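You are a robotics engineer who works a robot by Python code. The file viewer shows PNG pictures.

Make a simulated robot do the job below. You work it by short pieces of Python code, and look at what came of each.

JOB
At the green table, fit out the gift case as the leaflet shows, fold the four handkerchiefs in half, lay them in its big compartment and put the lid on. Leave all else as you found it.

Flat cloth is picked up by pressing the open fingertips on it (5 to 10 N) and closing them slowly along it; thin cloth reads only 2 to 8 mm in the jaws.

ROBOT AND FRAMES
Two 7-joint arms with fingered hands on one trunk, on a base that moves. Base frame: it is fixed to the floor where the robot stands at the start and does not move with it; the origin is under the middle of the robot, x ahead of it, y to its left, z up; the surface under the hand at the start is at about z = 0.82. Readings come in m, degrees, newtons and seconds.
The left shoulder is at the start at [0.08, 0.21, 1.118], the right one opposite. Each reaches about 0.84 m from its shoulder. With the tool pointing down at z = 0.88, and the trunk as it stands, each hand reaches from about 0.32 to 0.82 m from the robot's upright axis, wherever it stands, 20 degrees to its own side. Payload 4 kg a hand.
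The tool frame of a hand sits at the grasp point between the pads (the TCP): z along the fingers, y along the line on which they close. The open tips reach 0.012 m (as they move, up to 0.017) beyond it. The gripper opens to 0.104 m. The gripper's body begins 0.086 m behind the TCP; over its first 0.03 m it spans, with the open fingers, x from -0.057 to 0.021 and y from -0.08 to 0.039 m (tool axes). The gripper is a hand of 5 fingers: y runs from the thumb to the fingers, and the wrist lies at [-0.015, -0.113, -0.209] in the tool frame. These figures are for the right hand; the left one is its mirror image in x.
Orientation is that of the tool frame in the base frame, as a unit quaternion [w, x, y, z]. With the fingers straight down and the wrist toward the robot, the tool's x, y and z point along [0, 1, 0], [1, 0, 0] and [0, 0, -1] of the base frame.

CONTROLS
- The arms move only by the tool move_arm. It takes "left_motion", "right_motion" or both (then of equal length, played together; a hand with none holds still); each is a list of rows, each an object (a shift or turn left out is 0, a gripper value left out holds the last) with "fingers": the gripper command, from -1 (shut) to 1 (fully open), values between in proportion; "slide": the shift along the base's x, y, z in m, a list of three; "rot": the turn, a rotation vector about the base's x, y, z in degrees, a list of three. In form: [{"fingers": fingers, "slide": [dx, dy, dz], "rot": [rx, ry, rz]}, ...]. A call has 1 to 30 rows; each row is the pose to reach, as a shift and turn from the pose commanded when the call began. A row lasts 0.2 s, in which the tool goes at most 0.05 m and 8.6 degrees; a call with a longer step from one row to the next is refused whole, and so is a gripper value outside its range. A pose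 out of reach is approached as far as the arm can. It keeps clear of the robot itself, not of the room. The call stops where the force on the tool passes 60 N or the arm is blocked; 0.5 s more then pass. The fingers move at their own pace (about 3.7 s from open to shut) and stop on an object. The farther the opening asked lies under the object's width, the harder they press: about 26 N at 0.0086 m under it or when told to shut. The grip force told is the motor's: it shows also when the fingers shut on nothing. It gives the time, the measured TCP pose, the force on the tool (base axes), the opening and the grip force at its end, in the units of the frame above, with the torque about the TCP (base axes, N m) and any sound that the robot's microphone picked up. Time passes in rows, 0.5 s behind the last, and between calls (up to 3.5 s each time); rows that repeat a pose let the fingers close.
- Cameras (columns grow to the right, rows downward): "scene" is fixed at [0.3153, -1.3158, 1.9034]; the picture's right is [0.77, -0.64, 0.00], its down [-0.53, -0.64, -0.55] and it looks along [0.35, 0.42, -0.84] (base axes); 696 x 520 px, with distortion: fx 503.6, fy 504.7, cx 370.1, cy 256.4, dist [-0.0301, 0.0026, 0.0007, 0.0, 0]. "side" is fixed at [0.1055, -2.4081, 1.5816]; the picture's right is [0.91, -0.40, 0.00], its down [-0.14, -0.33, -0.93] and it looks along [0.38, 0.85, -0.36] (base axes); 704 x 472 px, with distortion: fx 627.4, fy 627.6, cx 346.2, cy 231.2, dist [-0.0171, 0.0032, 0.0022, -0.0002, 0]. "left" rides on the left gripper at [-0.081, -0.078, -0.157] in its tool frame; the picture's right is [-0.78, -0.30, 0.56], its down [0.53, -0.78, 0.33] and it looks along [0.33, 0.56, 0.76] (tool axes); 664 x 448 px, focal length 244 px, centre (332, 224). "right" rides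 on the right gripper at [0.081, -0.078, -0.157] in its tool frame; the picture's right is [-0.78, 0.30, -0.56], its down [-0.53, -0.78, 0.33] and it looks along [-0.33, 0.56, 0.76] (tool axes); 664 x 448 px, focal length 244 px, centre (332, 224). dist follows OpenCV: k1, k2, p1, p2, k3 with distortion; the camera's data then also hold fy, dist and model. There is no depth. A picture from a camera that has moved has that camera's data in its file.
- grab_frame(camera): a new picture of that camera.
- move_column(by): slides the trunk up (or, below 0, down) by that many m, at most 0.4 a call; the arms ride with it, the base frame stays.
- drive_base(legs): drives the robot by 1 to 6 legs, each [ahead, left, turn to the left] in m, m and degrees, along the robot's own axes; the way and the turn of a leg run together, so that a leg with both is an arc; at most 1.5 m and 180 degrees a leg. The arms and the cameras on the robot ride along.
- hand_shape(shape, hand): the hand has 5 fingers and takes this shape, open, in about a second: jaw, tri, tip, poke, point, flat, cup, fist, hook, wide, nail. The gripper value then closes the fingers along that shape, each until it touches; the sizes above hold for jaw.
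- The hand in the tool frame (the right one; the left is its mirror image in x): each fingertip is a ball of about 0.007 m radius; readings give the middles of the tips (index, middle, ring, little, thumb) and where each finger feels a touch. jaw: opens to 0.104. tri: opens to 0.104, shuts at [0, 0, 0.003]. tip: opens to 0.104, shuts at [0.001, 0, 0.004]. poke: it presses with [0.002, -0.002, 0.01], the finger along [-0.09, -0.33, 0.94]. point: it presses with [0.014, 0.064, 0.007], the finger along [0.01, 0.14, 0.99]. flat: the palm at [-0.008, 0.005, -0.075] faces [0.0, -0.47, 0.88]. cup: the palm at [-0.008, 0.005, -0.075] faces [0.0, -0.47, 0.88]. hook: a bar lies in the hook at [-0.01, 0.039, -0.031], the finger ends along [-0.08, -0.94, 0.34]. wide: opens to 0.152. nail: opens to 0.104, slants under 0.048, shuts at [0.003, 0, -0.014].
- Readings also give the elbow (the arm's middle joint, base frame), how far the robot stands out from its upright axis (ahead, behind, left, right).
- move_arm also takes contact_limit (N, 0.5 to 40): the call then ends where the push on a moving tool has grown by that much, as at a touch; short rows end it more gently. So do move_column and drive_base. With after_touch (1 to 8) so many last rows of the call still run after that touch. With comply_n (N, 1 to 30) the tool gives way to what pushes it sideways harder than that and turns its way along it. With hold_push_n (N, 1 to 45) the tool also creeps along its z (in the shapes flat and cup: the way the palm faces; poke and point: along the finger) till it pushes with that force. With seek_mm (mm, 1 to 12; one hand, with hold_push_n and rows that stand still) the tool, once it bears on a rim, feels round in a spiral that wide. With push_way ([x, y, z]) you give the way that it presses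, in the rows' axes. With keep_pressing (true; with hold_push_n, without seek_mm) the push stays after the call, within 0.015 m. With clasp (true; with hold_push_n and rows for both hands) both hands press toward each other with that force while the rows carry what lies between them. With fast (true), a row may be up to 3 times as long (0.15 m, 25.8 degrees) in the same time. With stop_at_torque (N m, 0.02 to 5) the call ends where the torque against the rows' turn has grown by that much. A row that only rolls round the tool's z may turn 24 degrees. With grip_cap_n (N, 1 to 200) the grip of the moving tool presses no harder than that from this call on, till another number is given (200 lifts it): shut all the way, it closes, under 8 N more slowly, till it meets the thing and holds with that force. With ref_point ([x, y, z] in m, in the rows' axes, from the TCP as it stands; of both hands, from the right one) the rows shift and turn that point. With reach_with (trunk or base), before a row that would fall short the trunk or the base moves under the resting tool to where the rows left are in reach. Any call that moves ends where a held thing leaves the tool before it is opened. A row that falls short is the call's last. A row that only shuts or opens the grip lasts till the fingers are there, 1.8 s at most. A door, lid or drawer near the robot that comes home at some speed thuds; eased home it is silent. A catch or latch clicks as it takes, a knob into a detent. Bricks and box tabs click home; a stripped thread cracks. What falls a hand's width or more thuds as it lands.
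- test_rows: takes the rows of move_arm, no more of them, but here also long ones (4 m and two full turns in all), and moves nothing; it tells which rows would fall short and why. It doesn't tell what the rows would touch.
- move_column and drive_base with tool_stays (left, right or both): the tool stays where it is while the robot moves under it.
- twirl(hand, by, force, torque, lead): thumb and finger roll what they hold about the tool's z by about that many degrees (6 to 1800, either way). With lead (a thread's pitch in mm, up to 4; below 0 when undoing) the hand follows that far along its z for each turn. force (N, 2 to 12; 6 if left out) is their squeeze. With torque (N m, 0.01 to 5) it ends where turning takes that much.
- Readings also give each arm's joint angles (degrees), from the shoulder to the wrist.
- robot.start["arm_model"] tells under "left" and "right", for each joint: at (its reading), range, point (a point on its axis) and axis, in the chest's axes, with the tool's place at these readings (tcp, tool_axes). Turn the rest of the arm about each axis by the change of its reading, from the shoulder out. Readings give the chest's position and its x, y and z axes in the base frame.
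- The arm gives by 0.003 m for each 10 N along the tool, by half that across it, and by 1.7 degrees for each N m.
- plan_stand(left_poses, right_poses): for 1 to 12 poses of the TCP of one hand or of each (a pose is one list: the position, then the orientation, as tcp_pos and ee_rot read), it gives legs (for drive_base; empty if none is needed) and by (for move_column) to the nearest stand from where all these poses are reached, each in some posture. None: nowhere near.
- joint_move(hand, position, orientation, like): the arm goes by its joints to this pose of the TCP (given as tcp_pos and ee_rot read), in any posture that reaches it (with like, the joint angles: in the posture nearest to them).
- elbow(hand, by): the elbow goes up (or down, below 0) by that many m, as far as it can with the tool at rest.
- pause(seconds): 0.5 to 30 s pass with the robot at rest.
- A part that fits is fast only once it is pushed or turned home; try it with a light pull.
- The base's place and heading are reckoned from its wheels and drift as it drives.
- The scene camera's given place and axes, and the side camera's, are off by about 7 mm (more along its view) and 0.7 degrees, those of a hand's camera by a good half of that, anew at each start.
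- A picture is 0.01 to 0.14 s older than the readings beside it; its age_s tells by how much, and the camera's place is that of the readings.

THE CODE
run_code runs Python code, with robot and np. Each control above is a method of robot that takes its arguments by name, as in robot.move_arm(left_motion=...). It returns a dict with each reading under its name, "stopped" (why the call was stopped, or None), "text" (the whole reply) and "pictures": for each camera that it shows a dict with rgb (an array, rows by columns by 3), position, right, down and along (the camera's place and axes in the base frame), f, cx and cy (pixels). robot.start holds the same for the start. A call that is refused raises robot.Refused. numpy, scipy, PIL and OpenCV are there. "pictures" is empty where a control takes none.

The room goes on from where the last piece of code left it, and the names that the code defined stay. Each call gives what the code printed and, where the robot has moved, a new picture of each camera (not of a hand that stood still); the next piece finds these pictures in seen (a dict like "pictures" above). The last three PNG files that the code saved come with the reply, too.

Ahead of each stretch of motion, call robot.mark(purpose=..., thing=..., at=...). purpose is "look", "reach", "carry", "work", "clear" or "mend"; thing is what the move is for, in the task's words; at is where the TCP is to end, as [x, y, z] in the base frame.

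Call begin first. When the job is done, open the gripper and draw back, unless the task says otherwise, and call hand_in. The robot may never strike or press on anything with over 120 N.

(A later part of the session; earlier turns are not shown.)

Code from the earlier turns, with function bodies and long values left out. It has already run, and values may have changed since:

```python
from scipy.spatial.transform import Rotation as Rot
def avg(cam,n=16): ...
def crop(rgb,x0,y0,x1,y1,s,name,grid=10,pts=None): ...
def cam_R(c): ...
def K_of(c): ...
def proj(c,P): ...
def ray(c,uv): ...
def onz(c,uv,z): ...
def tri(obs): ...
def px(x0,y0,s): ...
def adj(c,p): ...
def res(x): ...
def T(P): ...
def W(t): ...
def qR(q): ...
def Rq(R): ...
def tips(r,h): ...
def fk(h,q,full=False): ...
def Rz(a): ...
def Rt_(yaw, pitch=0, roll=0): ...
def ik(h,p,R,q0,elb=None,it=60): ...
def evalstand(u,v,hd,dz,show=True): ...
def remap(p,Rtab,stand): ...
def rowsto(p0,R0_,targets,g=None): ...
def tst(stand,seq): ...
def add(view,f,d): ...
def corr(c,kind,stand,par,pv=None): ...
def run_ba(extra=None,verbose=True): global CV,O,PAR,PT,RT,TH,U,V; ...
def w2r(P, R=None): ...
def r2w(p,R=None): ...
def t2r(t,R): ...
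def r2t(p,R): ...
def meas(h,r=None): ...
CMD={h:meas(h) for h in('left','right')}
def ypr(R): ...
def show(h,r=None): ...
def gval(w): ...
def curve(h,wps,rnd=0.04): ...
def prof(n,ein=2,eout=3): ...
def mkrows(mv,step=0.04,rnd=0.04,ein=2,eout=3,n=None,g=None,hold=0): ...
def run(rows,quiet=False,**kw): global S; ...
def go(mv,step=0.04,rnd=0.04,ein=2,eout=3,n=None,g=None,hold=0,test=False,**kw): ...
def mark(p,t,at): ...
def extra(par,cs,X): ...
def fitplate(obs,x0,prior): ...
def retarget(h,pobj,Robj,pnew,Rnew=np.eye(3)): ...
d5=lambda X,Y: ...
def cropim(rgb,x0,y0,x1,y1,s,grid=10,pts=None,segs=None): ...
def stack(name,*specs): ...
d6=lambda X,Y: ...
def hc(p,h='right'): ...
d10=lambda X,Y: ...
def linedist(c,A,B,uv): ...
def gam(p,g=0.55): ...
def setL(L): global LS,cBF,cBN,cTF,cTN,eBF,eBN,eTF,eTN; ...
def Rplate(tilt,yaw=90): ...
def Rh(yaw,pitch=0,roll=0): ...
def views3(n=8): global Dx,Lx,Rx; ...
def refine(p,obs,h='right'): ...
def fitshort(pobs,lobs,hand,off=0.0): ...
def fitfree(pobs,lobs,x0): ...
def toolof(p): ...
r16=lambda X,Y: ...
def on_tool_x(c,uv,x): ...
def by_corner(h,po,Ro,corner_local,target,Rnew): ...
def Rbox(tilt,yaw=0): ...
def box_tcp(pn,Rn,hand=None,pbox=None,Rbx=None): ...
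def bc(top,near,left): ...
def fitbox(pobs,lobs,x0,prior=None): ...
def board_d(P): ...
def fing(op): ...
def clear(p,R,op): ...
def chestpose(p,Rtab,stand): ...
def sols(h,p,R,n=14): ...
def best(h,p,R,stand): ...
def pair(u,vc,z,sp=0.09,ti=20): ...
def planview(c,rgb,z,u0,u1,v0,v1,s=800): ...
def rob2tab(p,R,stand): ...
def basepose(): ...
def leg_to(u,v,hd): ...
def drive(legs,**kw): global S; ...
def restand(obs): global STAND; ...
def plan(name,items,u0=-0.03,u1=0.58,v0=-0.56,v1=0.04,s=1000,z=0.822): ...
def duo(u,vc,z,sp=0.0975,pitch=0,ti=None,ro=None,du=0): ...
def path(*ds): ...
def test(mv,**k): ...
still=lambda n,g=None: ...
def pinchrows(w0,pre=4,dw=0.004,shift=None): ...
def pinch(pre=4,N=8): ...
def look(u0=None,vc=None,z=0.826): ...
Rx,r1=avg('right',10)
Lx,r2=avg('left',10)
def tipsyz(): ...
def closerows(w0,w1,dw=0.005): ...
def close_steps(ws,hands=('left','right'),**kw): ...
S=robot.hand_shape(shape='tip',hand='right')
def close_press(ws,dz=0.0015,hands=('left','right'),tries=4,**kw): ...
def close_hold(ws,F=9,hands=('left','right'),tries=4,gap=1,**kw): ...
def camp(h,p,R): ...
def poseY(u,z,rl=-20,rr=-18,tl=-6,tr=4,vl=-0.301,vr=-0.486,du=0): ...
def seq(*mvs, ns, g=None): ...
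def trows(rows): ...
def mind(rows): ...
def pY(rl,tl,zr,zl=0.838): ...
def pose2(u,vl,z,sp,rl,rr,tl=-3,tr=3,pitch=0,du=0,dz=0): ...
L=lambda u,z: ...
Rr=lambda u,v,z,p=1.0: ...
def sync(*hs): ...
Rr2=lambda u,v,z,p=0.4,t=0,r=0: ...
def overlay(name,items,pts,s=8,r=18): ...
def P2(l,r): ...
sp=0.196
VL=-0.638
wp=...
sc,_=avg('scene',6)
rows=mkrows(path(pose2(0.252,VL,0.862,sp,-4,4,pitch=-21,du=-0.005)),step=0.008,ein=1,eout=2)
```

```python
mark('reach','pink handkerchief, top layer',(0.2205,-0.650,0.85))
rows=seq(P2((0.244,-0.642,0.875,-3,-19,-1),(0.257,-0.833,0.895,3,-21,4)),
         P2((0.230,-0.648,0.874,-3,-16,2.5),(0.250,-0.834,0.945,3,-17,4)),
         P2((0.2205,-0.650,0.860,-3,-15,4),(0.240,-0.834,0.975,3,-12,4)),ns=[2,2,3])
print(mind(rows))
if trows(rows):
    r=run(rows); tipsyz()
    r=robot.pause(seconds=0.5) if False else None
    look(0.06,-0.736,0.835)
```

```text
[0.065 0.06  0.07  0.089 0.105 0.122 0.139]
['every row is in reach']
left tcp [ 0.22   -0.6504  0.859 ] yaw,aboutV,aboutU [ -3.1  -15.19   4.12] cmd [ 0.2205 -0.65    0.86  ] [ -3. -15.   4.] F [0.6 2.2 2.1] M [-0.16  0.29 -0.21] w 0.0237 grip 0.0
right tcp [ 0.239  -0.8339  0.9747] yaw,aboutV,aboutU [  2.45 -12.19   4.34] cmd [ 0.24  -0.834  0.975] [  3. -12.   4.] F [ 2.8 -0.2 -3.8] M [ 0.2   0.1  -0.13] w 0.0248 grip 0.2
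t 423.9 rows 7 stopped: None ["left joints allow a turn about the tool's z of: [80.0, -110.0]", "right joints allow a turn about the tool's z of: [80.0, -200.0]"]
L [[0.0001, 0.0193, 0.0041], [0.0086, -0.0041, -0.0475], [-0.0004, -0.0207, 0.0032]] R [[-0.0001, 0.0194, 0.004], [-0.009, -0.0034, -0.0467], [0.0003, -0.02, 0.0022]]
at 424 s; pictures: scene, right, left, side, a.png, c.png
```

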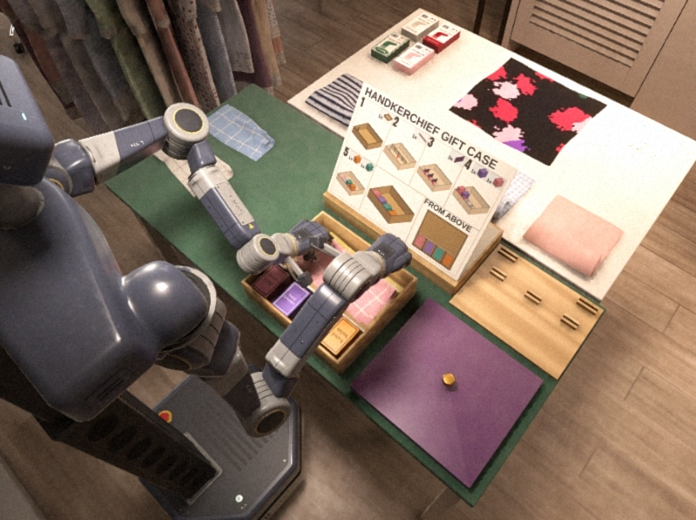

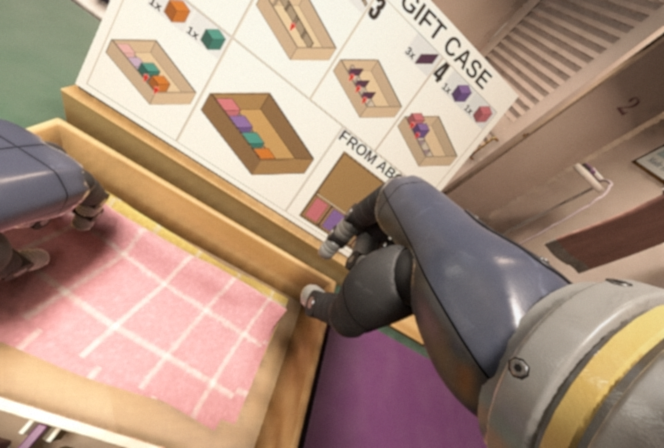

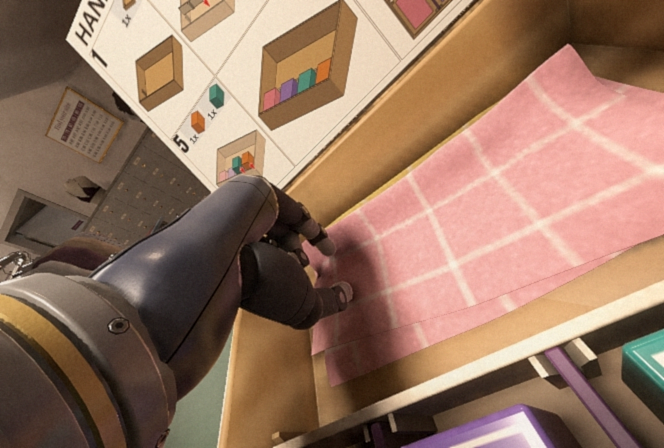

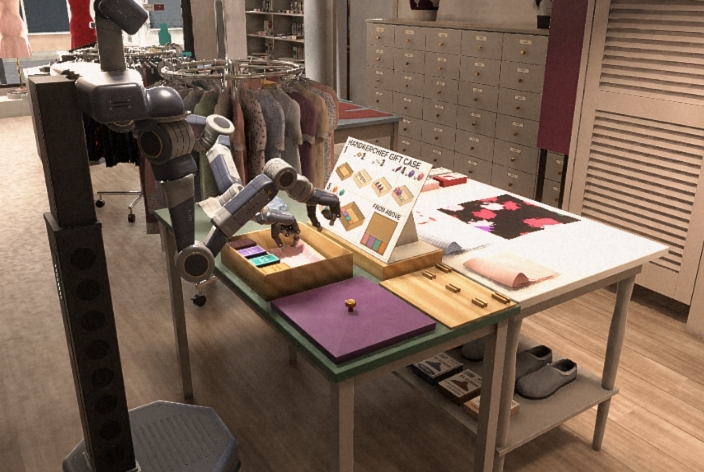

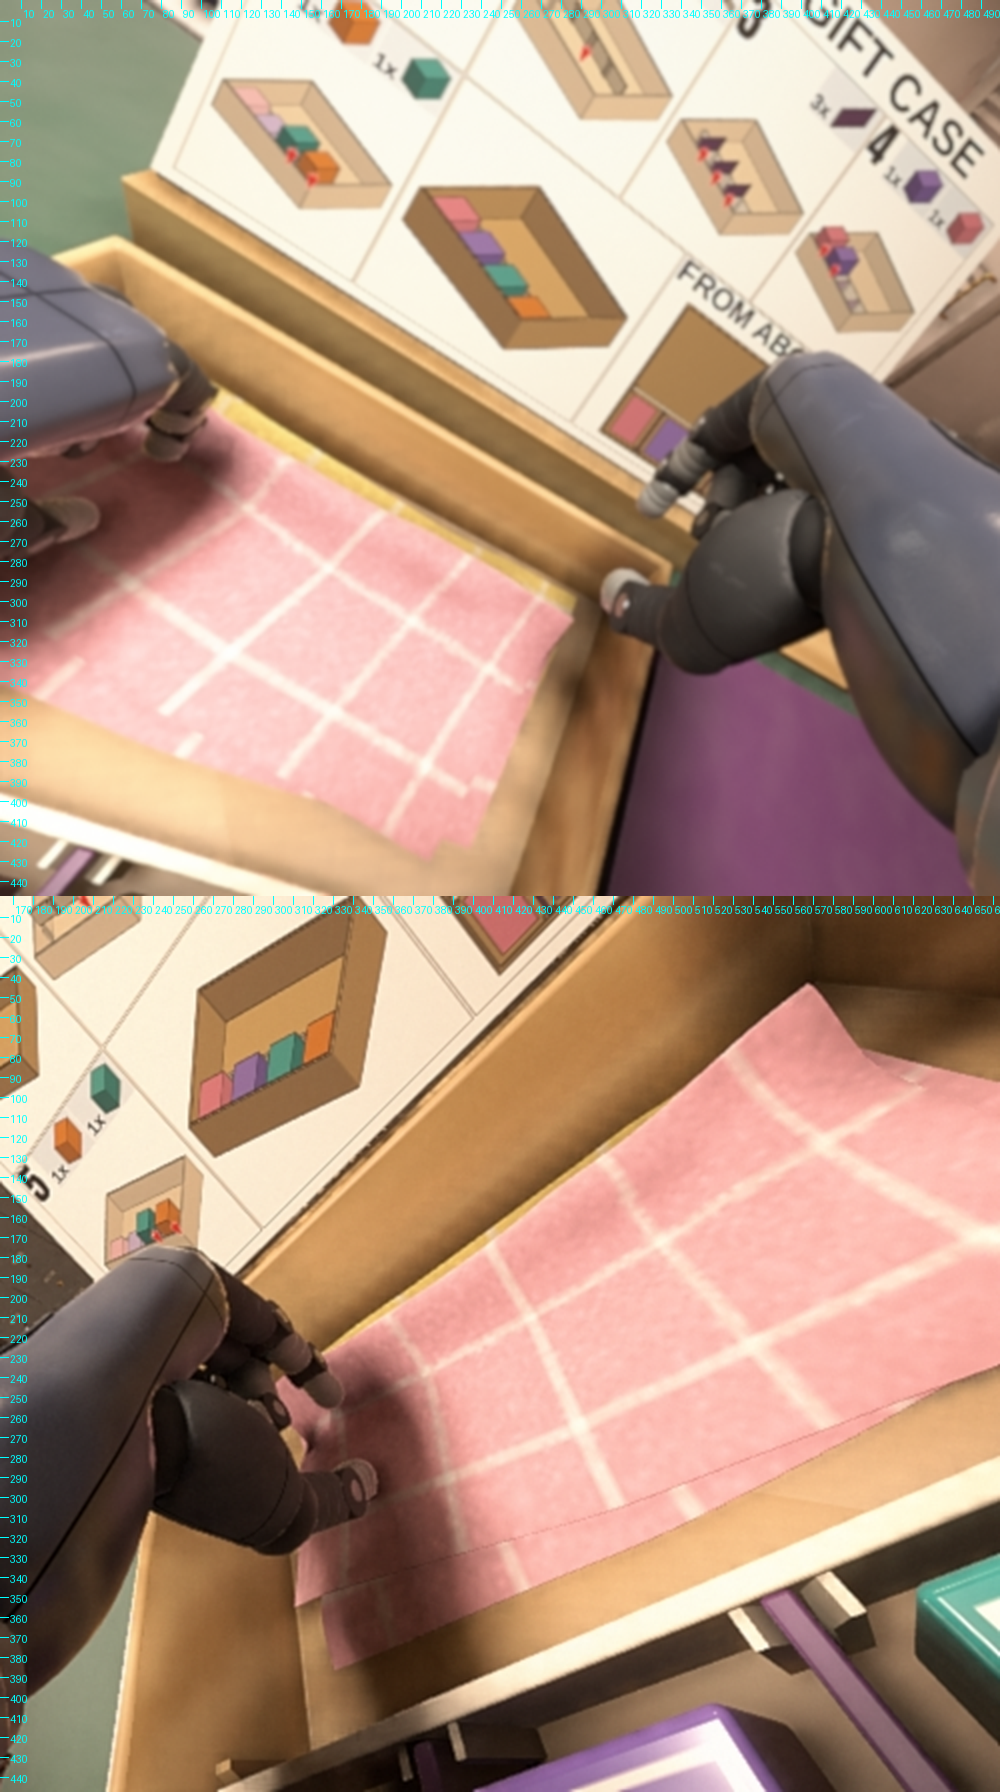

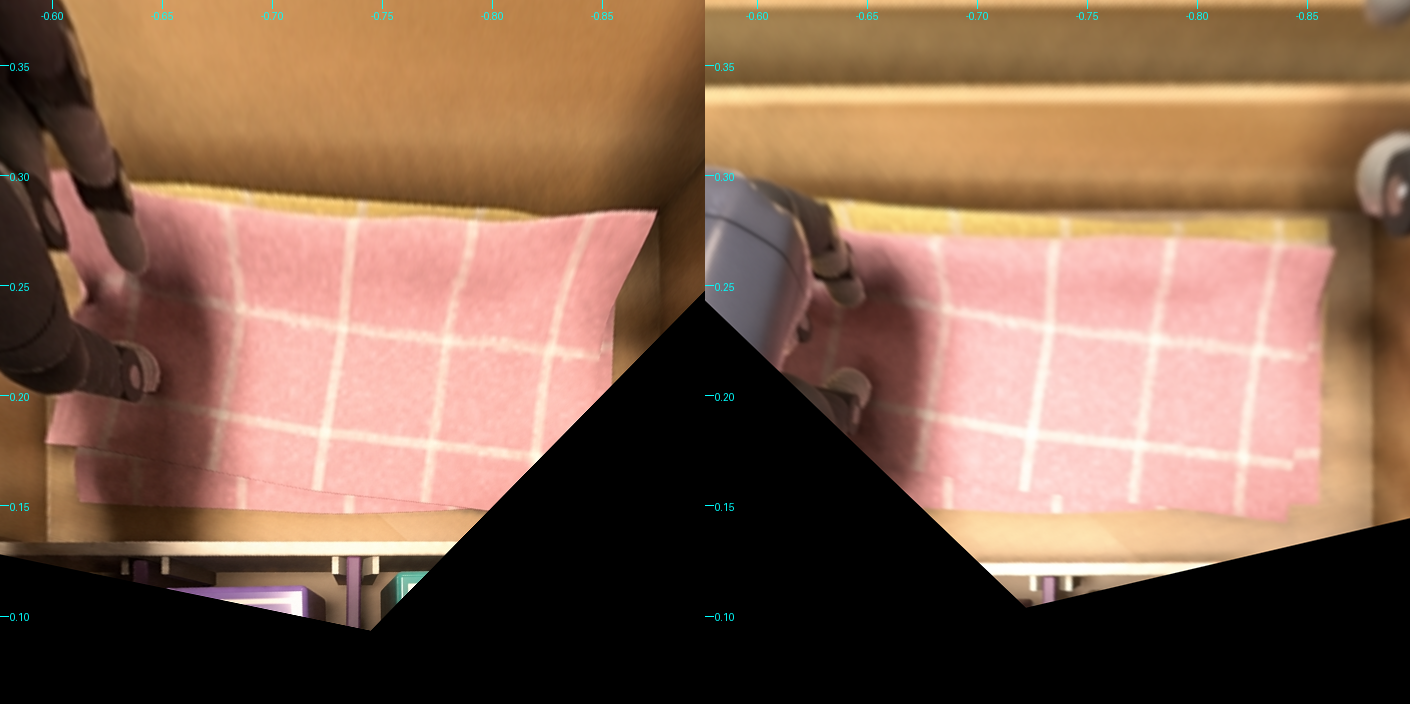

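```python
mark('work','pink handkerchief, top layer',(0.200,-0.657,0.848))
r=run({'left_motion':[{'slide':[0,0,0]}]*6},hold_push_n=5.5,push_way=[0,0,-1]); sync('left'); tipsyz()
zc=T(r2w(S['left_tcp_pos']))[2]
print(zc)
if not r['stopped'] and zc<0.856:
    p0=CMD['left'][0]; a=t2r(np.array([0.2,-0.65,0.85]),Rh(0))[0]; b=t2r(np.array([0.2-0.021,-0.657,0.85]),Rh(0))[0]; d=b-a; d[2]=0
    rows={'left_motion':[{'slide':list(map(float,d*k))} for k in (0.1,0.3,0.55,0.8,0.95,1.0)]}
    r=run(rows,hold_push_n=5.5,push_way=[0,0,-1]); sync('left')
look(0.06,-0.736,0.835)
```

```text
left tcp [ 0.2205 -0.6501  0.8524] yaw,aboutV,aboutU [ -3.1  -15.19   4.12] cmd [ 0.2205 -0.6501  0.8524] [ -3.1  -15.19   4.12] F [0.9 1.2 1.7] M [-0.13  0.25  0.  ] w 0.0237 grip 0.1
t 425.6 rows 6 stopped: None ["left joints allow a turn about the tool's z of: [80.0, -110.0]"]
L [[0.0001, 0.0193, 0.0041], [0.0086, -0.0041, -0.0475], [-0.0004, -0.0207, 0.0032]] R [[-0.0001, 0.0194, 0.004], [-0.009, -0.0034, -0.0467], [0.0003, -0.02, 0.0022]]
0.8523999999999999
left tcp [ 0.1996 -0.6572  0.8467] yaw,aboutV,aboutU [ -3.11 -15.27   4.2 ] cmd [ 0.1996 -0.6572  0.8467] [ -3.11 -15.27   4.2 ] F [3.7 3.2 5.1] M [-0.23  0.59 -0.34] w 0.0241 grip 0.1
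t 427.3 rows 6 stopped: None ["left joints allow a turn about the tool's z of: [80.0, -110.0]"]
at 428 s; pictures: scene, left, side, a.png, c.png
```

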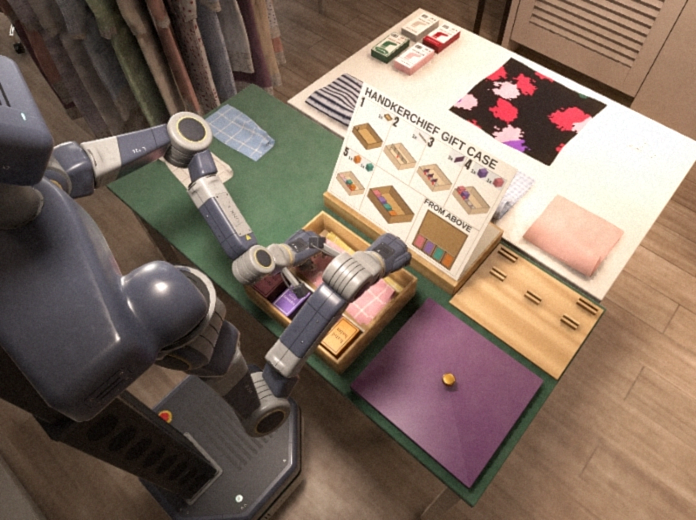

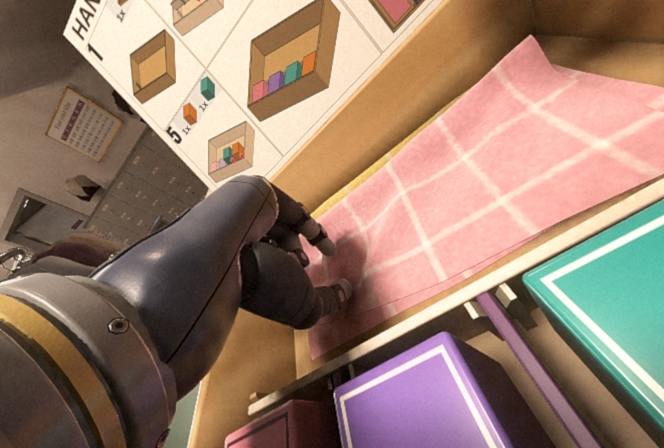

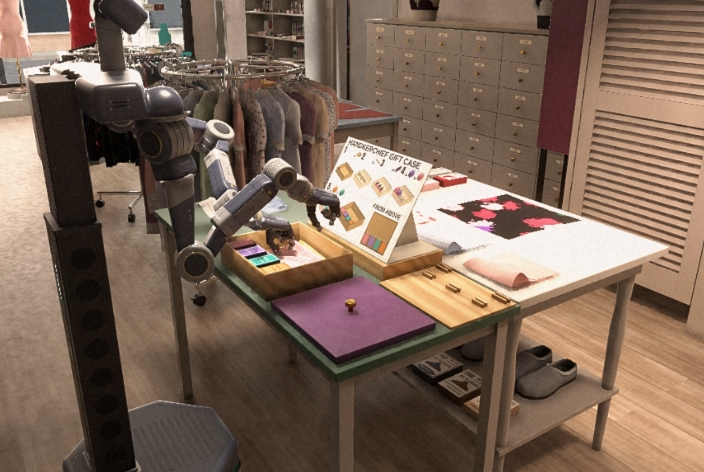

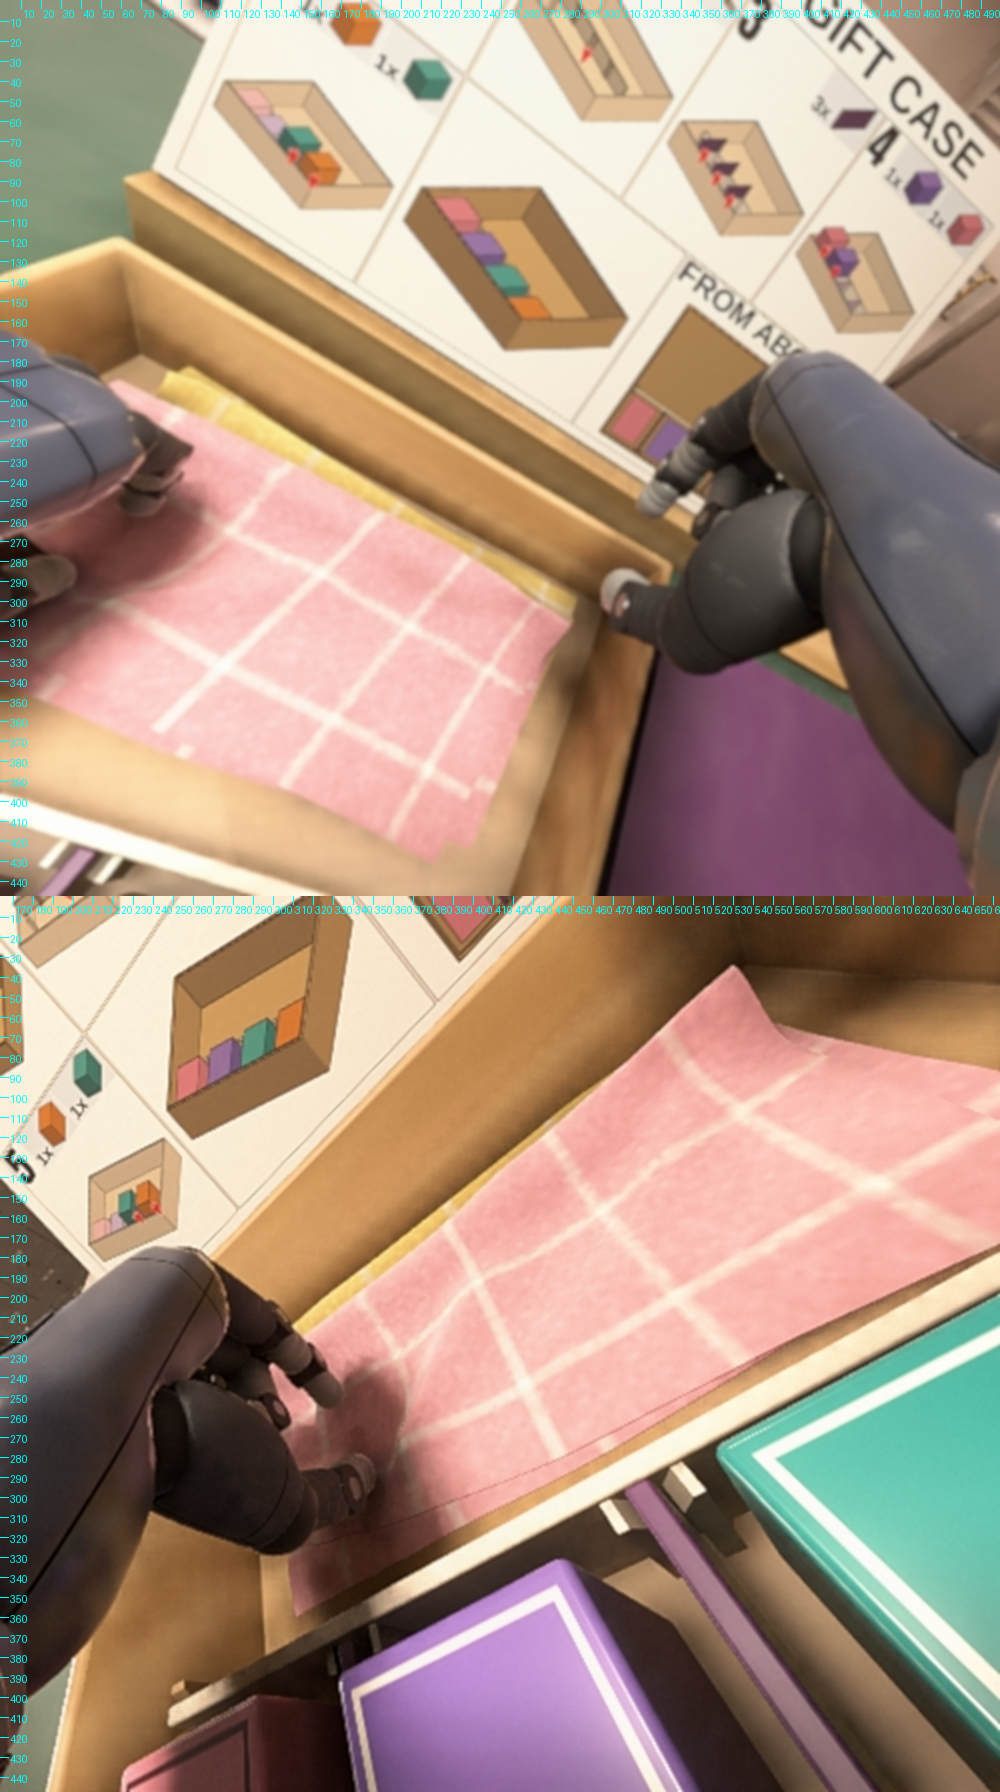

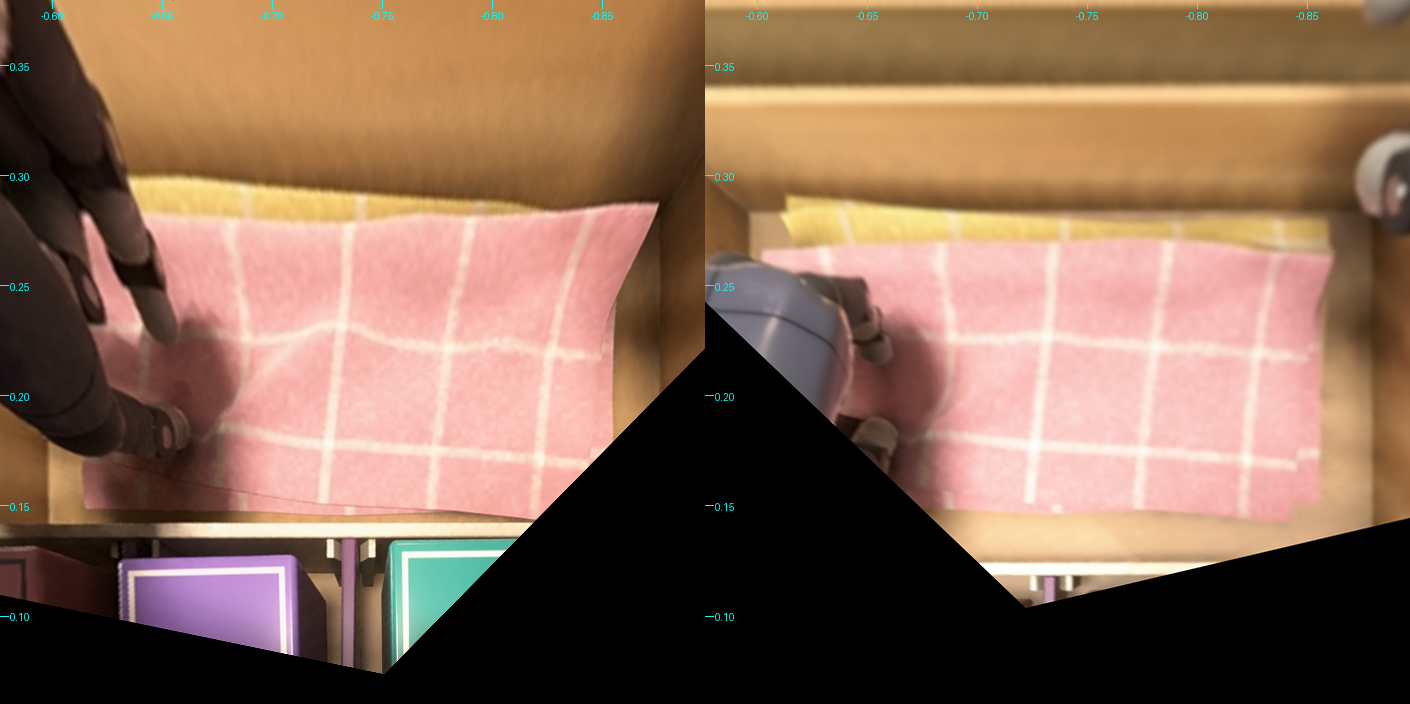

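```python
a=t2r(np.array([0.2,-0.65,0.85]),Rh(0))[0]; b=t2r(np.array([0.2-0.009,-0.649,0.85]),Rh(0))[0]; d=b-a; d[2]=0
rows={'left_motion':[{'slide':list(map(float,d*k))} for k in (0.25,0.6,0.9,1.0)]}
r=run(rows,hold_push_n=5.5,push_way=[0,0,-1]); sync('left')
look(0.06,-0.736,0.835)
```

```text
left tcp [ 0.1912 -0.6563  0.8471] yaw,aboutV,aboutU [ -3.1  -15.35   4.11] cmd [ 0.1912 -0.6563  0.8471] [ -3.1  -15.35   4.11] F [ 4.1 -0.3  3.9] M [-0.06  0.38  0.02] w 0.0258 grip 0.1
t 428.7 rows 4 stopped: None ["left joints allow a turn about the tool's z of: [90.0, -100.0]"]
at 429 s; pictures: scene, left, side, a.png, c.png
```

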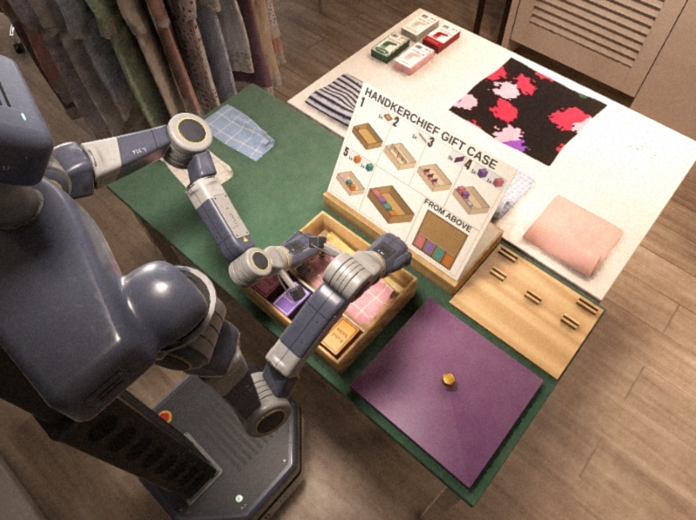

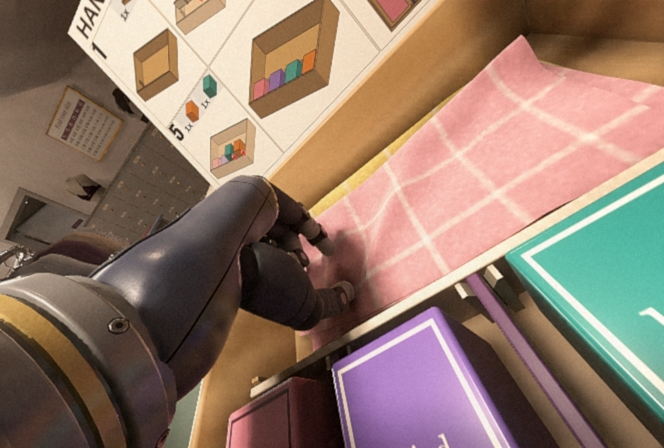

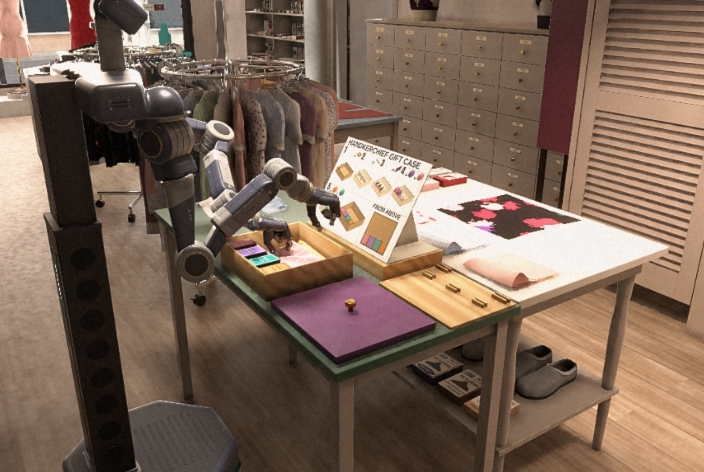

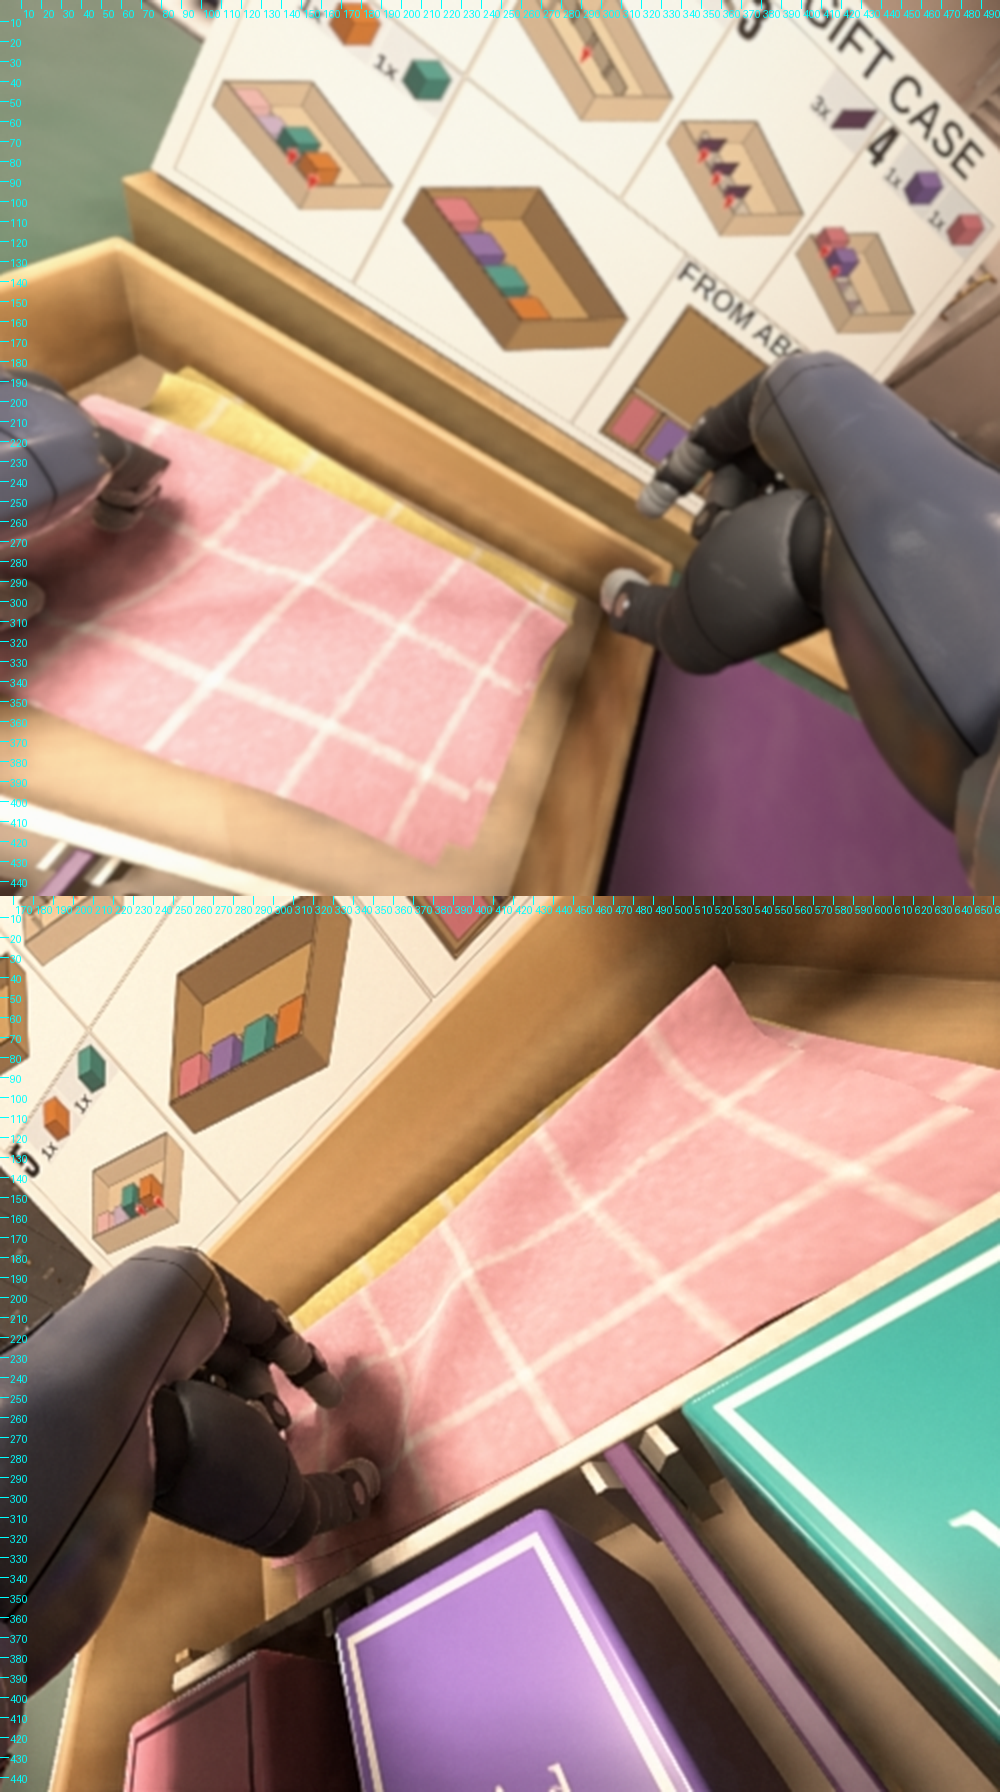

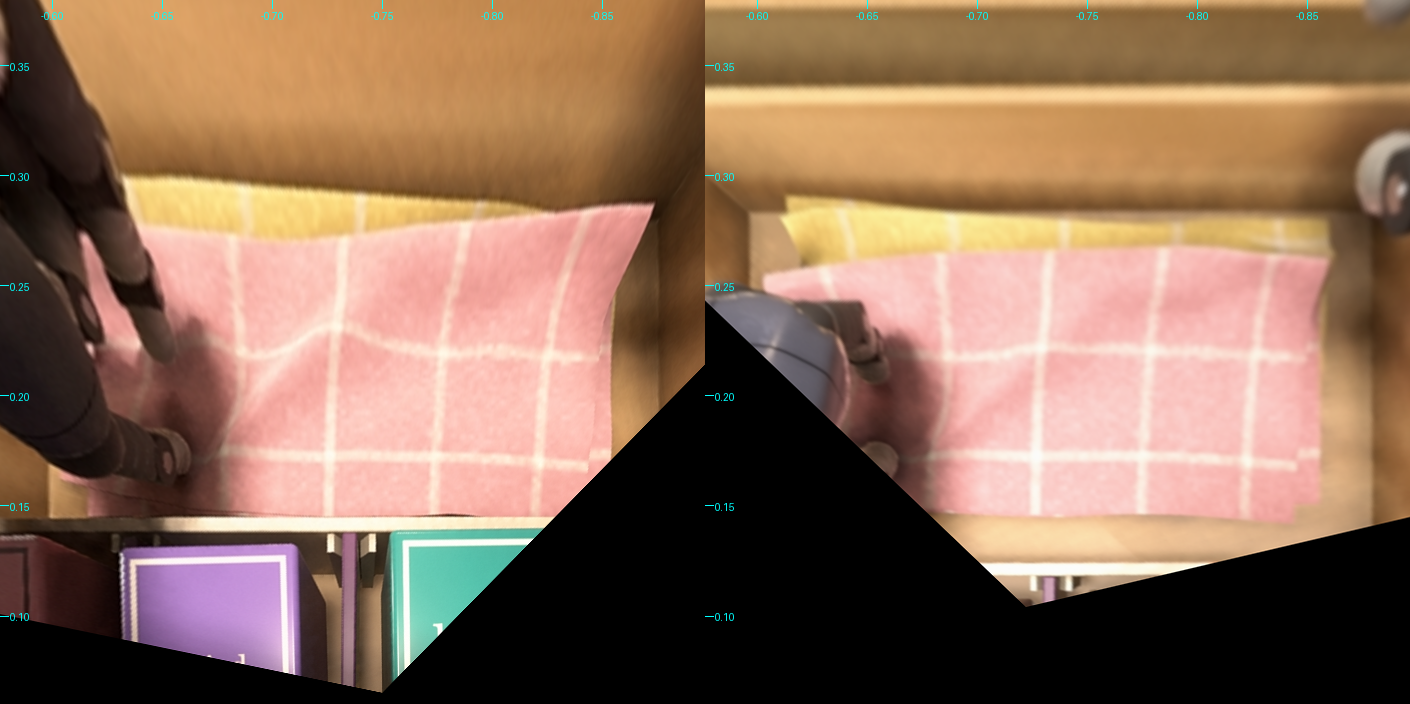

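```python
def pl(d,h):
    p,R=t2r(*d[h]); q=Rot.from_matrix(R).as_quat(); return [float(x) for x in np.r_[p,q[3],q[:3]]]
ps=[pose2(0.24,-0.037,0.834,0.196,-4,4),pose2(0.27,-0.037,0.834,0.196,-4,4),pose2(0.2,-0.06,1.02,0.196,-4,4),pose2(0.145,-0.638,1.04,0.196,-4,4),pose2(0.148,-0.638,0.95,0.196,-4,4,pitch=-10),pose2(0.255,-0.638,0.865,0.196,-4,4,pitch=-21)]
r=robot.plan_stand(left_poses=[pl(d,'left') for d in ps],right_poses=[pl(d,'right') for d in ps]); print(r['text'])
print(S['left_joint angles'],S['right_joint angles'],S['trunk travel left (down, up)'],S['stands out'])
sc,_=avg('scene',6)
stack('b.png',(sc,110,80,300,210,7))
```

```text
legs: [[0.225, 0.075, 0.0], [0.0, 0.0, 15.0]]
by: 0.1
[-7.3, 66.4, -117.0, 85.1, 15.7, -84.9, 114.9] [57.8, 15.0, -45.5, 115.3, 23.0, -76.6, -5.3] [-0.634, 0.206] [0.53, 0.27, 0.28, 0.33]
at 429 s; pictures: scene, side, b.png
```

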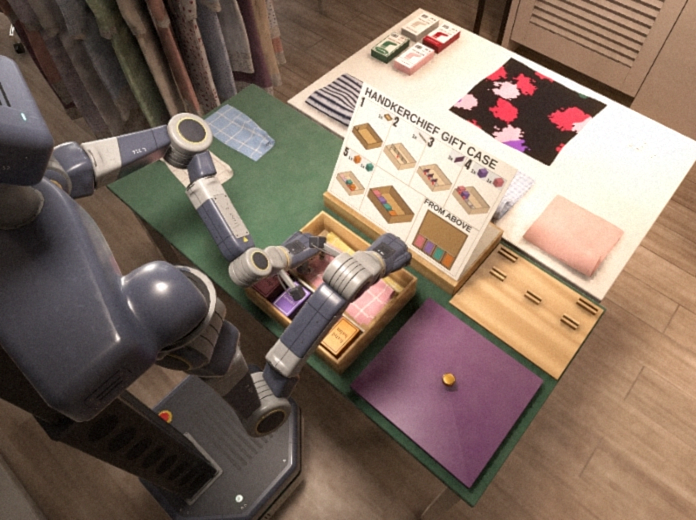

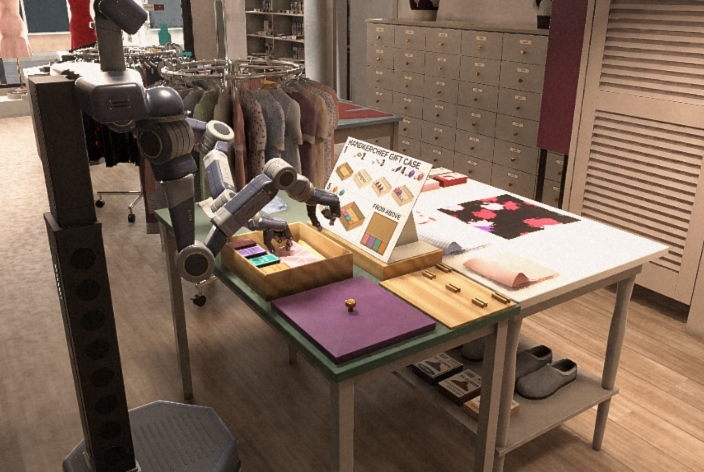

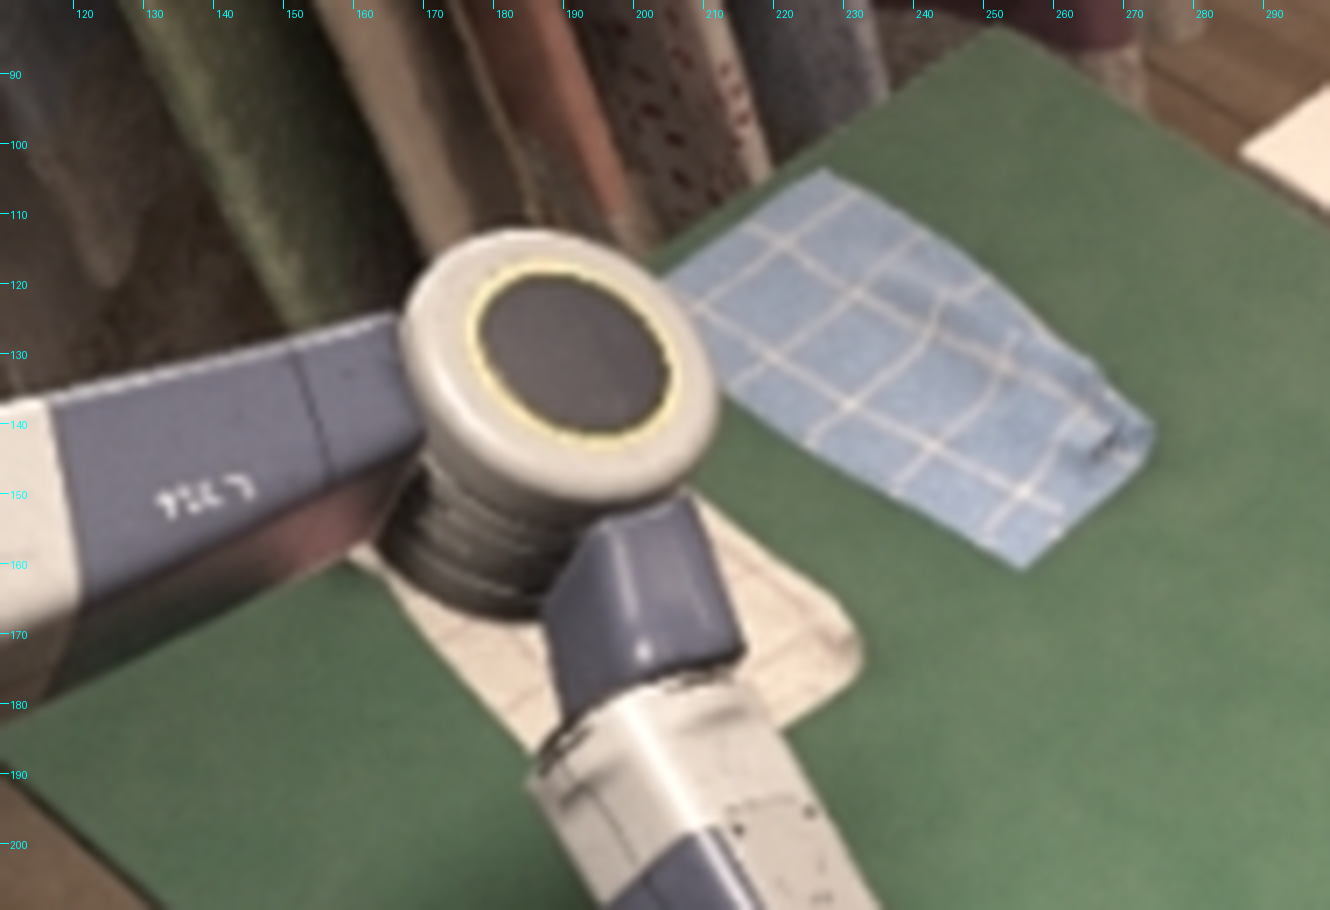

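```python
mark('clear','pink handkerchief',(0.2,-0.64,0.96))
g=gval(0.036)
mv={'left':[P2((0.194,-0.657,0.915,-3,-14,2),None)['left'],P2((0.195,-0.60,0.985,-3,-6,-4),None)['left'],P2((0.195,-0.356,1.0,-3,0,-4),None)['left']],
    'right':[P2(None,(0.22,-0.80,1.0,3,-6,4))['right'],P2(None,(0.195,-0.556,1.0,3,0,4))['right']]}
rows=seq(P2((0.194,-0.657,0.895,-3,-15,3),(0.238,-0.834,0.98,3,-11,4)),
         P2((0.195,-0.645,0.950,-3,-11,-1),(0.228,-0.832,0.99,3,-9,4)),
         P2((0.195,-0.595,0.985,-3,-7,-4),(0.215,-0.800,1.0,3,-6,4)),
         P2((0.195,-0.385,1.0,-3,-1,-4),(0.197,-0.587,1.0,3,-1,4)),
         P2((0.195,-0.356,1.0,-3,0,-4),(0.195,-0.558,1.0,3,0,4)),ns=[3,2,2,5,2],g=(5,g))
print(mind(rows))
if trows(rows):
    r=run(rows)
    print(T(r2w(S['right_elbow'])),T(r2w(S['left_elbow'])))
    sc,_=avg('scene',6); sd,_=avg('side',6)
    stack('b.png',(sc,230,190,430,380,6))
```

```text
[0.145 0.132 0.119 0.096 0.079 0.077 0.081 0.078 0.076 0.074 0.072 0.071 0.071 0.071]
['every row is in reach']
left tcp [ 0.1937 -0.3557  0.9979] yaw,aboutV,aboutU [-2.94  0.38 -4.04] cmd [ 0.195 -0.356  1.   ] [-3.  0. -4.] F [1.  2.8 0.9] M [-0.37  0.19 -0.21] w 0.0358 grip 0.0
right tcp [ 0.1939 -0.5578  0.9991] yaw,aboutV,aboutU [ 2.52 -0.1   4.23] cmd [ 0.195 -0.558  1.   ] [3. 0. 4.] F [ 1.5 -0.5 -1.8] M [0.27 0.17 0.26] w 0.0358 grip 0.0
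t 432.7 rows 14 stopped: None ["left joints allow a turn about the tool's z of: [10.0, -120.0]", "right joints allow a turn about the tool's z of: [20.0, -230.0]"]
[ 0.0069 -0.8165  1.018 ] [-0.0807 -0.0858  1.3   ]
at 433 s; pictures: scene, right, left, side, b.png
```

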